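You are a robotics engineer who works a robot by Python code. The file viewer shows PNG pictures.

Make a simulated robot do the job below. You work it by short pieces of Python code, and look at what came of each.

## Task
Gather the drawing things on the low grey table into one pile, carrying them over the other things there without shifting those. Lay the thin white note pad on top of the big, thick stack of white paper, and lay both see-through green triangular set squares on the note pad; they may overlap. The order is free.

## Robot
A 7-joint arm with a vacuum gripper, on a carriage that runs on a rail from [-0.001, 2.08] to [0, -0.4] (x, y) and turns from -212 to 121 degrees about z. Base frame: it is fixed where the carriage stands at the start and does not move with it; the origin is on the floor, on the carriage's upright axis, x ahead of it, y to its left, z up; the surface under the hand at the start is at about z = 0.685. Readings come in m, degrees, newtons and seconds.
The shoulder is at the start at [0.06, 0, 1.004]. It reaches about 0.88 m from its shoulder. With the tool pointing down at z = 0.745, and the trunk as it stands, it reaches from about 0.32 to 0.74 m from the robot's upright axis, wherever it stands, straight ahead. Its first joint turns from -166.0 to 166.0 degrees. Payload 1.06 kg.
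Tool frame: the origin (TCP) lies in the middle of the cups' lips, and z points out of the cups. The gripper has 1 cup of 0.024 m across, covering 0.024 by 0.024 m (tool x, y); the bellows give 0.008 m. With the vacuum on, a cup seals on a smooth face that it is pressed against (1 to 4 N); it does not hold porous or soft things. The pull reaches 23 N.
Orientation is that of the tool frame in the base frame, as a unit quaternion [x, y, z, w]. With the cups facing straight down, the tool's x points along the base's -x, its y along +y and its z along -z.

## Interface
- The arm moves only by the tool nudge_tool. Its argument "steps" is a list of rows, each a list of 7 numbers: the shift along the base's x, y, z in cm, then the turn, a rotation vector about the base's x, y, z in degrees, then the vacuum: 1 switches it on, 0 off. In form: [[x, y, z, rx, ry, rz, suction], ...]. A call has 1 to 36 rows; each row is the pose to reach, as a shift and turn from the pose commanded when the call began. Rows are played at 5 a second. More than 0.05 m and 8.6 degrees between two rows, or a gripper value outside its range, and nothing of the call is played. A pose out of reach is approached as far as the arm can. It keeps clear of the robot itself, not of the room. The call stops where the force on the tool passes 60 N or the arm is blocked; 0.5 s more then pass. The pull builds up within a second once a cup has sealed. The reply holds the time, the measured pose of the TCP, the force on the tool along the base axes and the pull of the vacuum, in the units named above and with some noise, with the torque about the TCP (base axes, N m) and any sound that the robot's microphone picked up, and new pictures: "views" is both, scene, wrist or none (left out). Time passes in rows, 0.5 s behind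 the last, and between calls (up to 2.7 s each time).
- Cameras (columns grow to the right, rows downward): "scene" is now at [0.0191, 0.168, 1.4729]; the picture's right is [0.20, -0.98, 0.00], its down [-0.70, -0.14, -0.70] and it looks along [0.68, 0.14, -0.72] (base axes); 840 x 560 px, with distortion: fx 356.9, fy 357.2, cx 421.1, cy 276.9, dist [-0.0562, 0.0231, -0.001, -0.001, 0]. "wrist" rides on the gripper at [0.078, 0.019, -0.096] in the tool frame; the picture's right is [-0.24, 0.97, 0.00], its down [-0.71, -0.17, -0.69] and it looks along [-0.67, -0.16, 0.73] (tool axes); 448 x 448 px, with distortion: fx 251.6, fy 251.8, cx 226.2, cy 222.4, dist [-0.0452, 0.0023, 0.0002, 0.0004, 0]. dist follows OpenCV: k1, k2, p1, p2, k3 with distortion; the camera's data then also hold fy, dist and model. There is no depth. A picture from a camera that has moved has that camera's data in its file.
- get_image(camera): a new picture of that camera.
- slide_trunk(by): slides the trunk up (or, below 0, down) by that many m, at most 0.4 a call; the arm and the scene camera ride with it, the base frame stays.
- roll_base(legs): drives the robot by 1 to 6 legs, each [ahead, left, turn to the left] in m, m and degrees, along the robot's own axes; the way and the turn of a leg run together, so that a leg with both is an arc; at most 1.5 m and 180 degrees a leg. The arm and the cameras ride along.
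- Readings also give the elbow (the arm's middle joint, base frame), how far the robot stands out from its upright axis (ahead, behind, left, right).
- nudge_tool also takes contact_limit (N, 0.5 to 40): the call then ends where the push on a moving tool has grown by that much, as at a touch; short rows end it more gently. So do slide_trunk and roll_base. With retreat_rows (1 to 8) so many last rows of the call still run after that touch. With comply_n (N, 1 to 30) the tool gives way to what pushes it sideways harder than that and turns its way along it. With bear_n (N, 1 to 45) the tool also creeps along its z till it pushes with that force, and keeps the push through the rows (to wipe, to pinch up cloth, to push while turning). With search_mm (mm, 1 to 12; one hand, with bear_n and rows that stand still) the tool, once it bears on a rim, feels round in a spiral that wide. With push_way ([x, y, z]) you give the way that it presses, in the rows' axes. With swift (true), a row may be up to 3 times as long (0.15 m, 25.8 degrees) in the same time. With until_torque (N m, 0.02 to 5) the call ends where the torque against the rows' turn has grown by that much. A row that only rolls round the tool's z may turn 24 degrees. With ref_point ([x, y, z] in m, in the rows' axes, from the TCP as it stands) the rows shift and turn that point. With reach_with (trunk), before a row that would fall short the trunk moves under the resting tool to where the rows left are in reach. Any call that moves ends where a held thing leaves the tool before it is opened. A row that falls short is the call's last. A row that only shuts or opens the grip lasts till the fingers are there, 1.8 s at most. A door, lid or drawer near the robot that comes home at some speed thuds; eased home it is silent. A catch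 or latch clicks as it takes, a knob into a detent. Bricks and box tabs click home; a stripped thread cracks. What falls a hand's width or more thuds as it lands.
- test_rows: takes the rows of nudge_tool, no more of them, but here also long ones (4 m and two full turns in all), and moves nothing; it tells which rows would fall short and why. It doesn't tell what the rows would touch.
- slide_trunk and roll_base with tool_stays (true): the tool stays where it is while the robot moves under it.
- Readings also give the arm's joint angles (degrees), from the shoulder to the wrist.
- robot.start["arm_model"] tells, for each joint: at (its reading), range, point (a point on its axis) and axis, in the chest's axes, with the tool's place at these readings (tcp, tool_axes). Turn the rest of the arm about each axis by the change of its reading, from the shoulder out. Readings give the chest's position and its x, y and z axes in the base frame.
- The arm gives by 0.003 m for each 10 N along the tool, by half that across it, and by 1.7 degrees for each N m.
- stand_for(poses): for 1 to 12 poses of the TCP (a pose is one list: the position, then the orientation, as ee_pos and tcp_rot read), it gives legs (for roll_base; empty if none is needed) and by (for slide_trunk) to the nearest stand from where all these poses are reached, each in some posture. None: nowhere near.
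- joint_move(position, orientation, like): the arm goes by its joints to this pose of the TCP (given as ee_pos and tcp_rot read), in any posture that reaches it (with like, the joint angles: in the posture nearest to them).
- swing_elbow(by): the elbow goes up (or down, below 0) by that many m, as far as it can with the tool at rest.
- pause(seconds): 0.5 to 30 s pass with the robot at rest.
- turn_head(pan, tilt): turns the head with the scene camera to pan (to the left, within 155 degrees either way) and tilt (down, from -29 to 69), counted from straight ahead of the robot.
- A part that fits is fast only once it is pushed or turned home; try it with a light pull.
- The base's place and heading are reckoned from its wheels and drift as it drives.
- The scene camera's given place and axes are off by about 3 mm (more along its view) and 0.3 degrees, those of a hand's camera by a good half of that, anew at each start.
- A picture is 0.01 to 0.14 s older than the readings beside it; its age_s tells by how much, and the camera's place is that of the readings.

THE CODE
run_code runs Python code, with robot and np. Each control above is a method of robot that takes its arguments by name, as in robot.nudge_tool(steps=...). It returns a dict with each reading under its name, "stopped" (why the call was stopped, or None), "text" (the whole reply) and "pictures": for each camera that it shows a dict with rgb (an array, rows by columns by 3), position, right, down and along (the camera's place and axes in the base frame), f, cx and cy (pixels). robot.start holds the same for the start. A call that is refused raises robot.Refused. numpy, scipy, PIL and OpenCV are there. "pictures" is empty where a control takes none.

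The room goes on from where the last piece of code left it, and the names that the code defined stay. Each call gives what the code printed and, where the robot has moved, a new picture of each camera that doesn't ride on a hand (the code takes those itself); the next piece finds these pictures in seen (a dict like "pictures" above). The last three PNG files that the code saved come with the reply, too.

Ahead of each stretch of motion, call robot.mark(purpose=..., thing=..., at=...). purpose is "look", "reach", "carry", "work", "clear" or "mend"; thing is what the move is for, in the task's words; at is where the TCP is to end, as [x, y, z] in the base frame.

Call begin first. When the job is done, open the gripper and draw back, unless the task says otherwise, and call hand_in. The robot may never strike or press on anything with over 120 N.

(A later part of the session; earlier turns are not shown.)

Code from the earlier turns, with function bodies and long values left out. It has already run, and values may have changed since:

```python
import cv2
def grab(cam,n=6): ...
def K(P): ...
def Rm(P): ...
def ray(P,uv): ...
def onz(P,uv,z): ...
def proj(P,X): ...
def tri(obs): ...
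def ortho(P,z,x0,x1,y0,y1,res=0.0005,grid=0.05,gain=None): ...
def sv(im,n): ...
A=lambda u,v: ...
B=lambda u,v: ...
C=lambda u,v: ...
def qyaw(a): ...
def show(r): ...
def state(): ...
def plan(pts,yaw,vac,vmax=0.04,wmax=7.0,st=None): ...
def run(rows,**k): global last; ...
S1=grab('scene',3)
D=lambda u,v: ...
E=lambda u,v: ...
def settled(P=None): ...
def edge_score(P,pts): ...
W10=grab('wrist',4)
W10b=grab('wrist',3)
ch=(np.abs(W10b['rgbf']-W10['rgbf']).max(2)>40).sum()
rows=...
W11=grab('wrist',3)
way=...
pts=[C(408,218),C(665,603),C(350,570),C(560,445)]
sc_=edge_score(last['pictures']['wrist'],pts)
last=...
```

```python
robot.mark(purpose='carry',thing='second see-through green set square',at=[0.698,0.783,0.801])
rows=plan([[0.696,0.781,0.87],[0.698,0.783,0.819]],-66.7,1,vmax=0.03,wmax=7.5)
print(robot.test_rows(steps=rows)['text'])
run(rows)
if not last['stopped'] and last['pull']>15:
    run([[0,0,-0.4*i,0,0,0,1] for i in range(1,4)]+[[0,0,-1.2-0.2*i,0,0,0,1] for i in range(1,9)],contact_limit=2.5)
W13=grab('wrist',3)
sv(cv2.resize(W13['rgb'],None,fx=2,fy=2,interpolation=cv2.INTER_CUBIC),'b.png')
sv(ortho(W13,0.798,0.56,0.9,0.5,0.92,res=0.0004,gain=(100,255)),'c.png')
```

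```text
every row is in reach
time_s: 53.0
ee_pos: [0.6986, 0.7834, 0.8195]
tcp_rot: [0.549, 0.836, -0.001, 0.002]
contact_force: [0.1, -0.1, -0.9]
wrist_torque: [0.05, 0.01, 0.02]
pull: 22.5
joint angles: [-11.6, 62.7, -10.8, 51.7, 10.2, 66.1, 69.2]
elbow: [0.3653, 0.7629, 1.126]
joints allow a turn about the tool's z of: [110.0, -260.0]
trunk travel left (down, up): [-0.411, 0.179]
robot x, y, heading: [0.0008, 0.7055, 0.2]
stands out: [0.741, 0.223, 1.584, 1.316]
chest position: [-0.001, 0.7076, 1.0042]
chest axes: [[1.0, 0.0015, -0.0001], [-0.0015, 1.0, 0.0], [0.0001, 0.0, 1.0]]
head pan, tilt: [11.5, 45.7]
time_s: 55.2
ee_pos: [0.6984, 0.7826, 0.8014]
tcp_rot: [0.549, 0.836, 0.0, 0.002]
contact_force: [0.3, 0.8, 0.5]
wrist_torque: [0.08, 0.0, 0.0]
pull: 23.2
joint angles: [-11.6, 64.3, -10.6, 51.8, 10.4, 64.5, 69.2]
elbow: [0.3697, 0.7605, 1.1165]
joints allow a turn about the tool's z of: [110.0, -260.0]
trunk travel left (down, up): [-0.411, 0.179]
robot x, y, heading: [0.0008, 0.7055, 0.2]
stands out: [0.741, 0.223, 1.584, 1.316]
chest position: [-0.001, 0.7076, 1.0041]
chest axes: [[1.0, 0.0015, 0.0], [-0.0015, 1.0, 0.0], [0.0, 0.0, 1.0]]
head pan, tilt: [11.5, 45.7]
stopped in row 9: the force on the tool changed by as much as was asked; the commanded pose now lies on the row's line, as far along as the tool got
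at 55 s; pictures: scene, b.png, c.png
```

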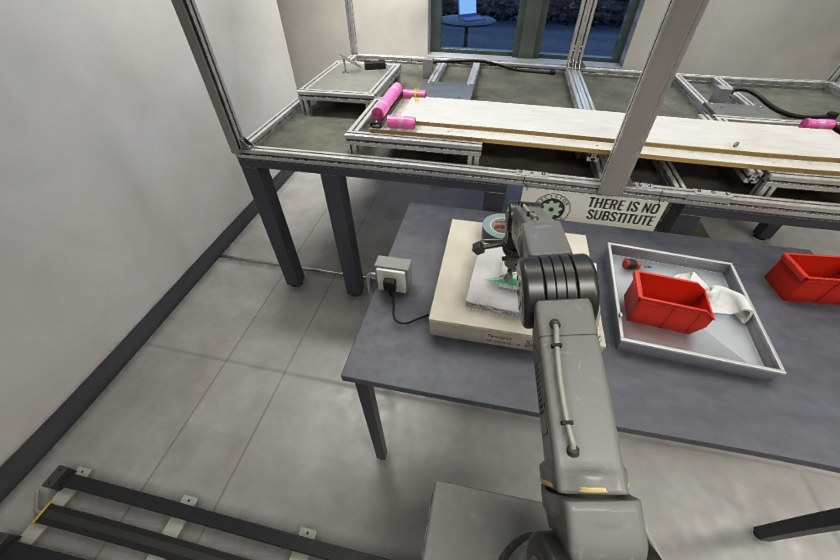

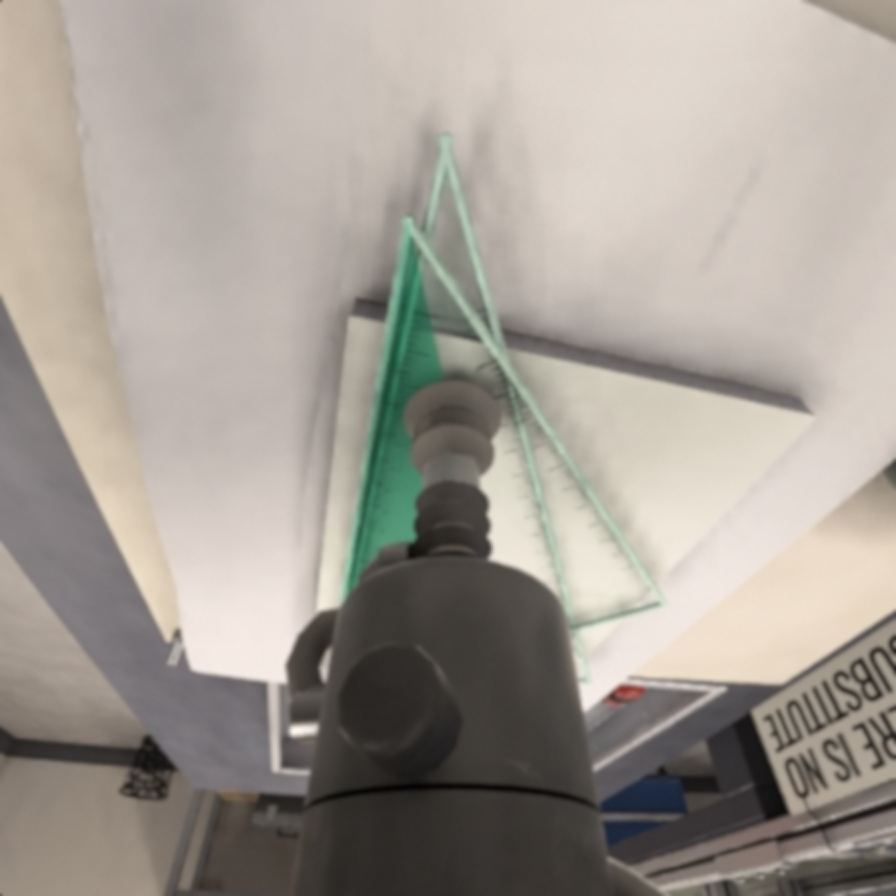

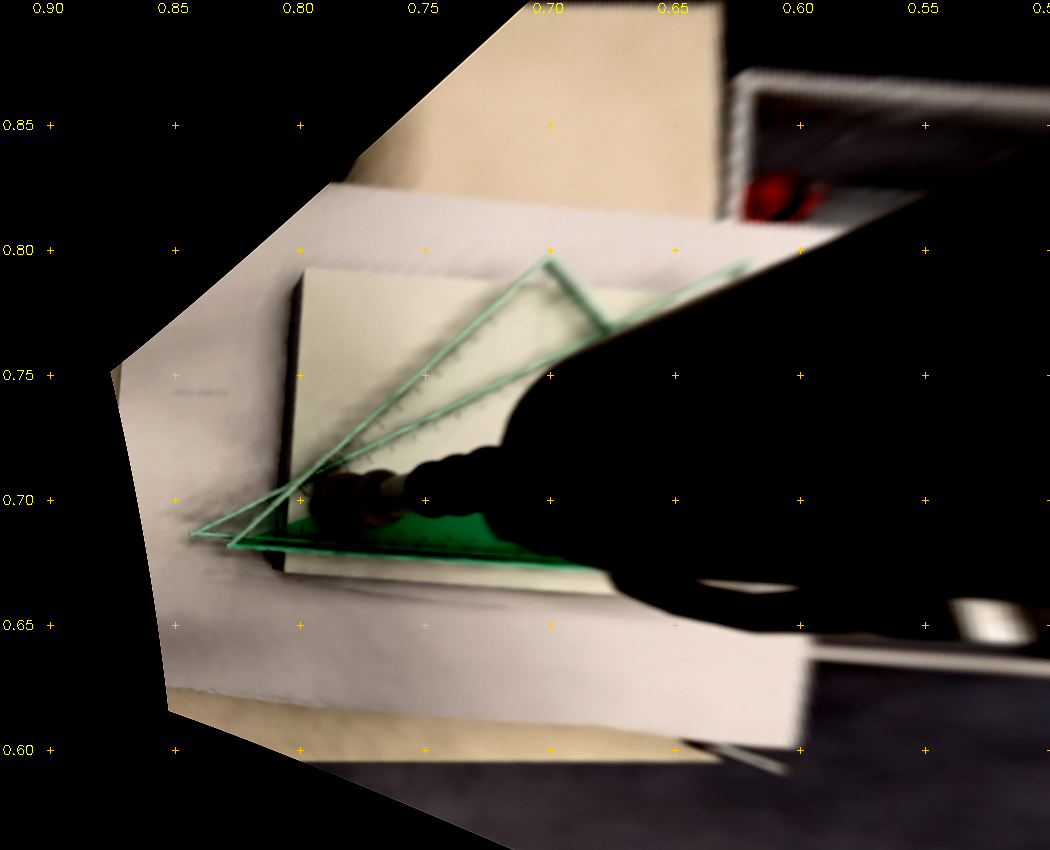

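```python
robot.mark(purpose='clear',thing='second see-through green set square',at=[0.55,0.72,0.96])
rows=[[0,0,0,0,0,0,0],[0,0,0.1,0,0,0,0],[0,0,0.4,0,0,0,0]]+plan([[0.698,0.7826,0.90],[0.55,0.72,0.96]],-35,0,vmax=0.035)
run(rows)
W14=grab('wrist',4); S6=grab('scene',4)
sv(cv2.resize(W14['rgb'],None,fx=2,fy=2,interpolation=cv2.INTER_CUBIC),'a.png')
sv(ortho(W14,0.798,0.56,0.9,0.5,0.92,res=0.0004,gain=(100,255)),'b.png')
sv(np.vstack([ortho(P,0.72,0.5,1.1,-0.3,1.2,res=0.0012,grid=0.1) for P in (S1,S6)]),'c.png')
```

```text
time_s: 58.7
ee_pos: [0.5491, 0.7197, 0.9603]
tcp_rot: [0.303, 0.953, -0.002, 0.0]
contact_force: [-0.4, 0.1, -0.7]
wrist_torque: [0.0, -0.01, 0.02]
pull: 0.1
joint angles: [-7.3, 23.9, -7.2, 94.9, 3.2, 61.5, 34.5]
elbow: [0.2253, 0.7228, 1.2935]
joints allow a turn about the tool's z of: [180.0, -250.0]
trunk travel left (down, up): [-0.411, 0.179]
robot x, y, heading: [0.0008, 0.7055, 0.2]
stands out: [0.594, 0.223, 1.584, 1.316]
chest position: [-0.001, 0.7076, 1.0042]
chest axes: [[1.0, 0.0015, 0.0], [-0.0015, 1.0, 0.0], [0.0, 0.0, 1.0]]
head pan, tilt: [11.5, 45.7]
at 59 s; pictures: scene, a.png, b.png, c.png
```

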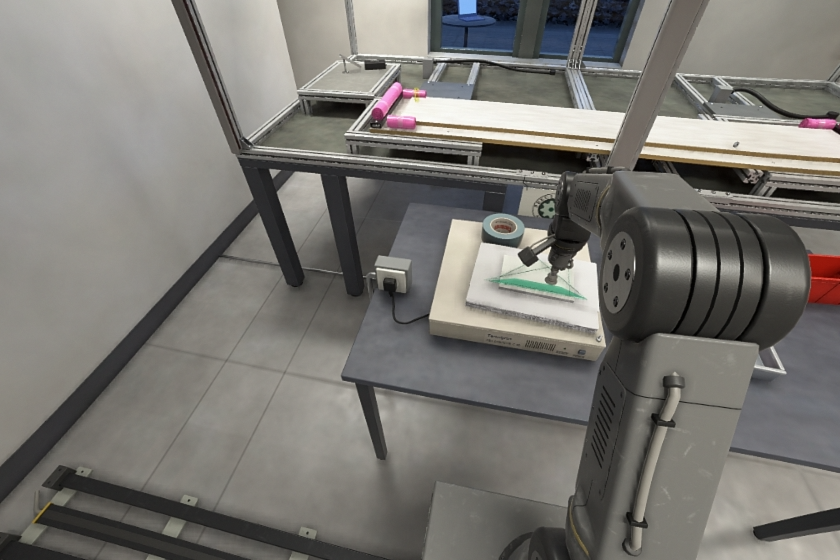

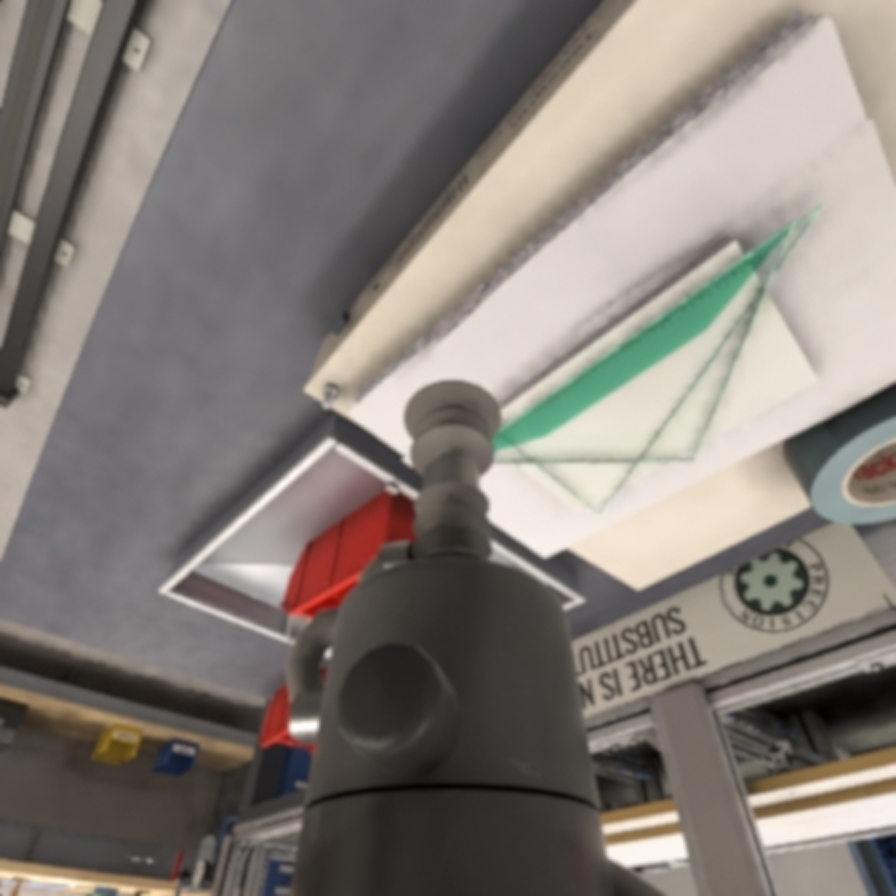

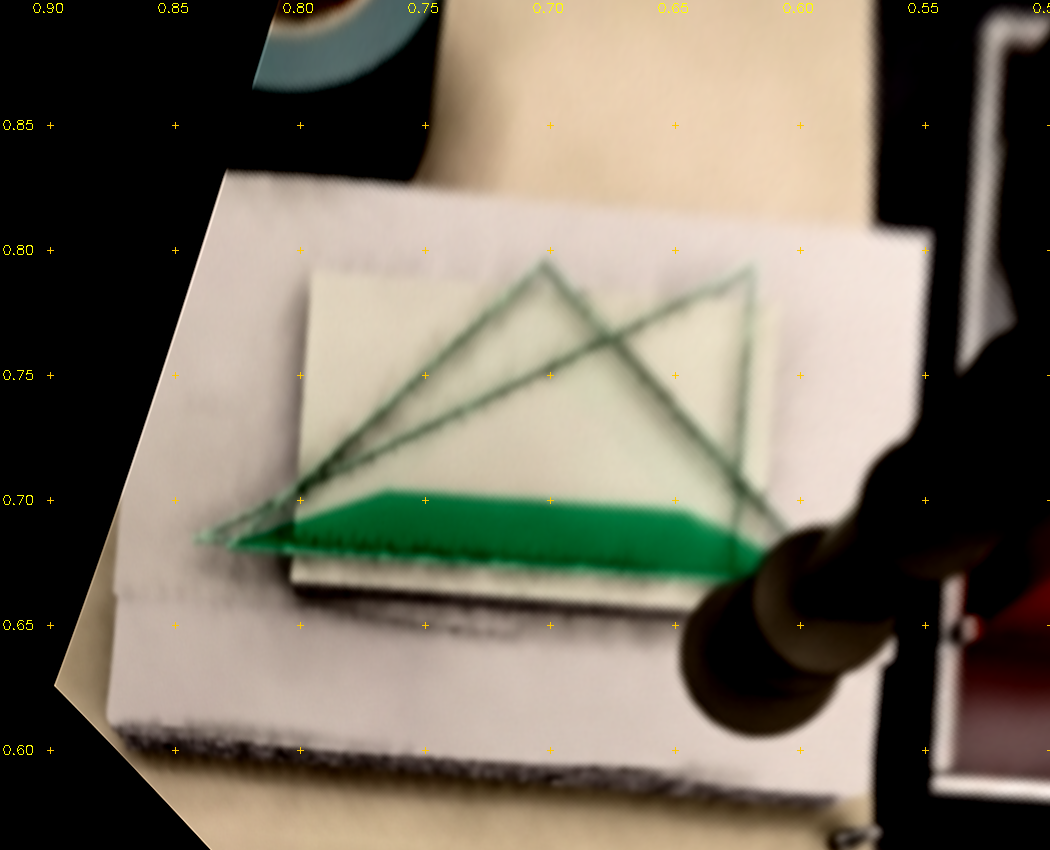

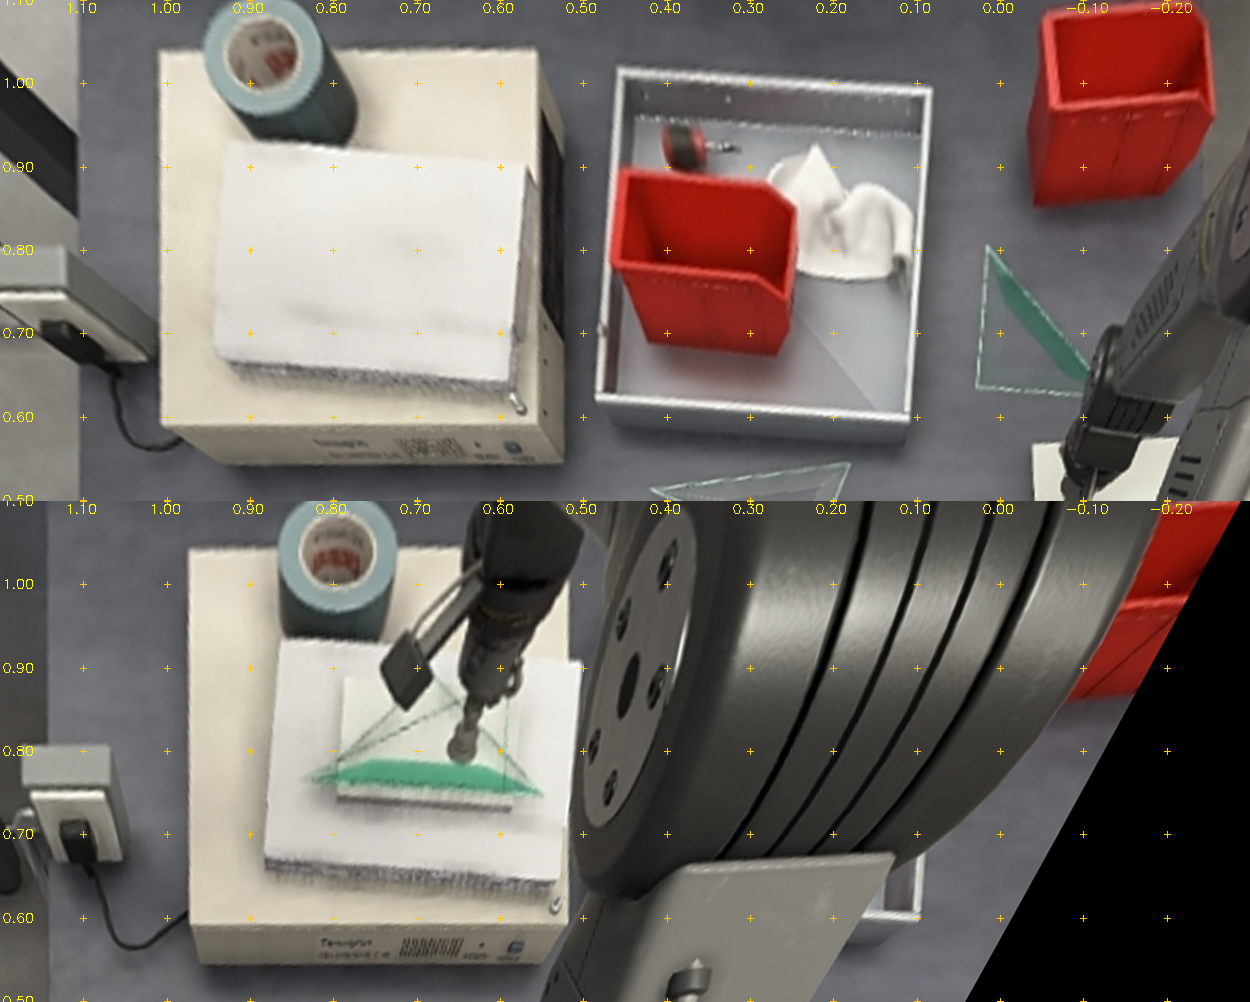

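Request:
hand_in()

```text
Handed in.
```

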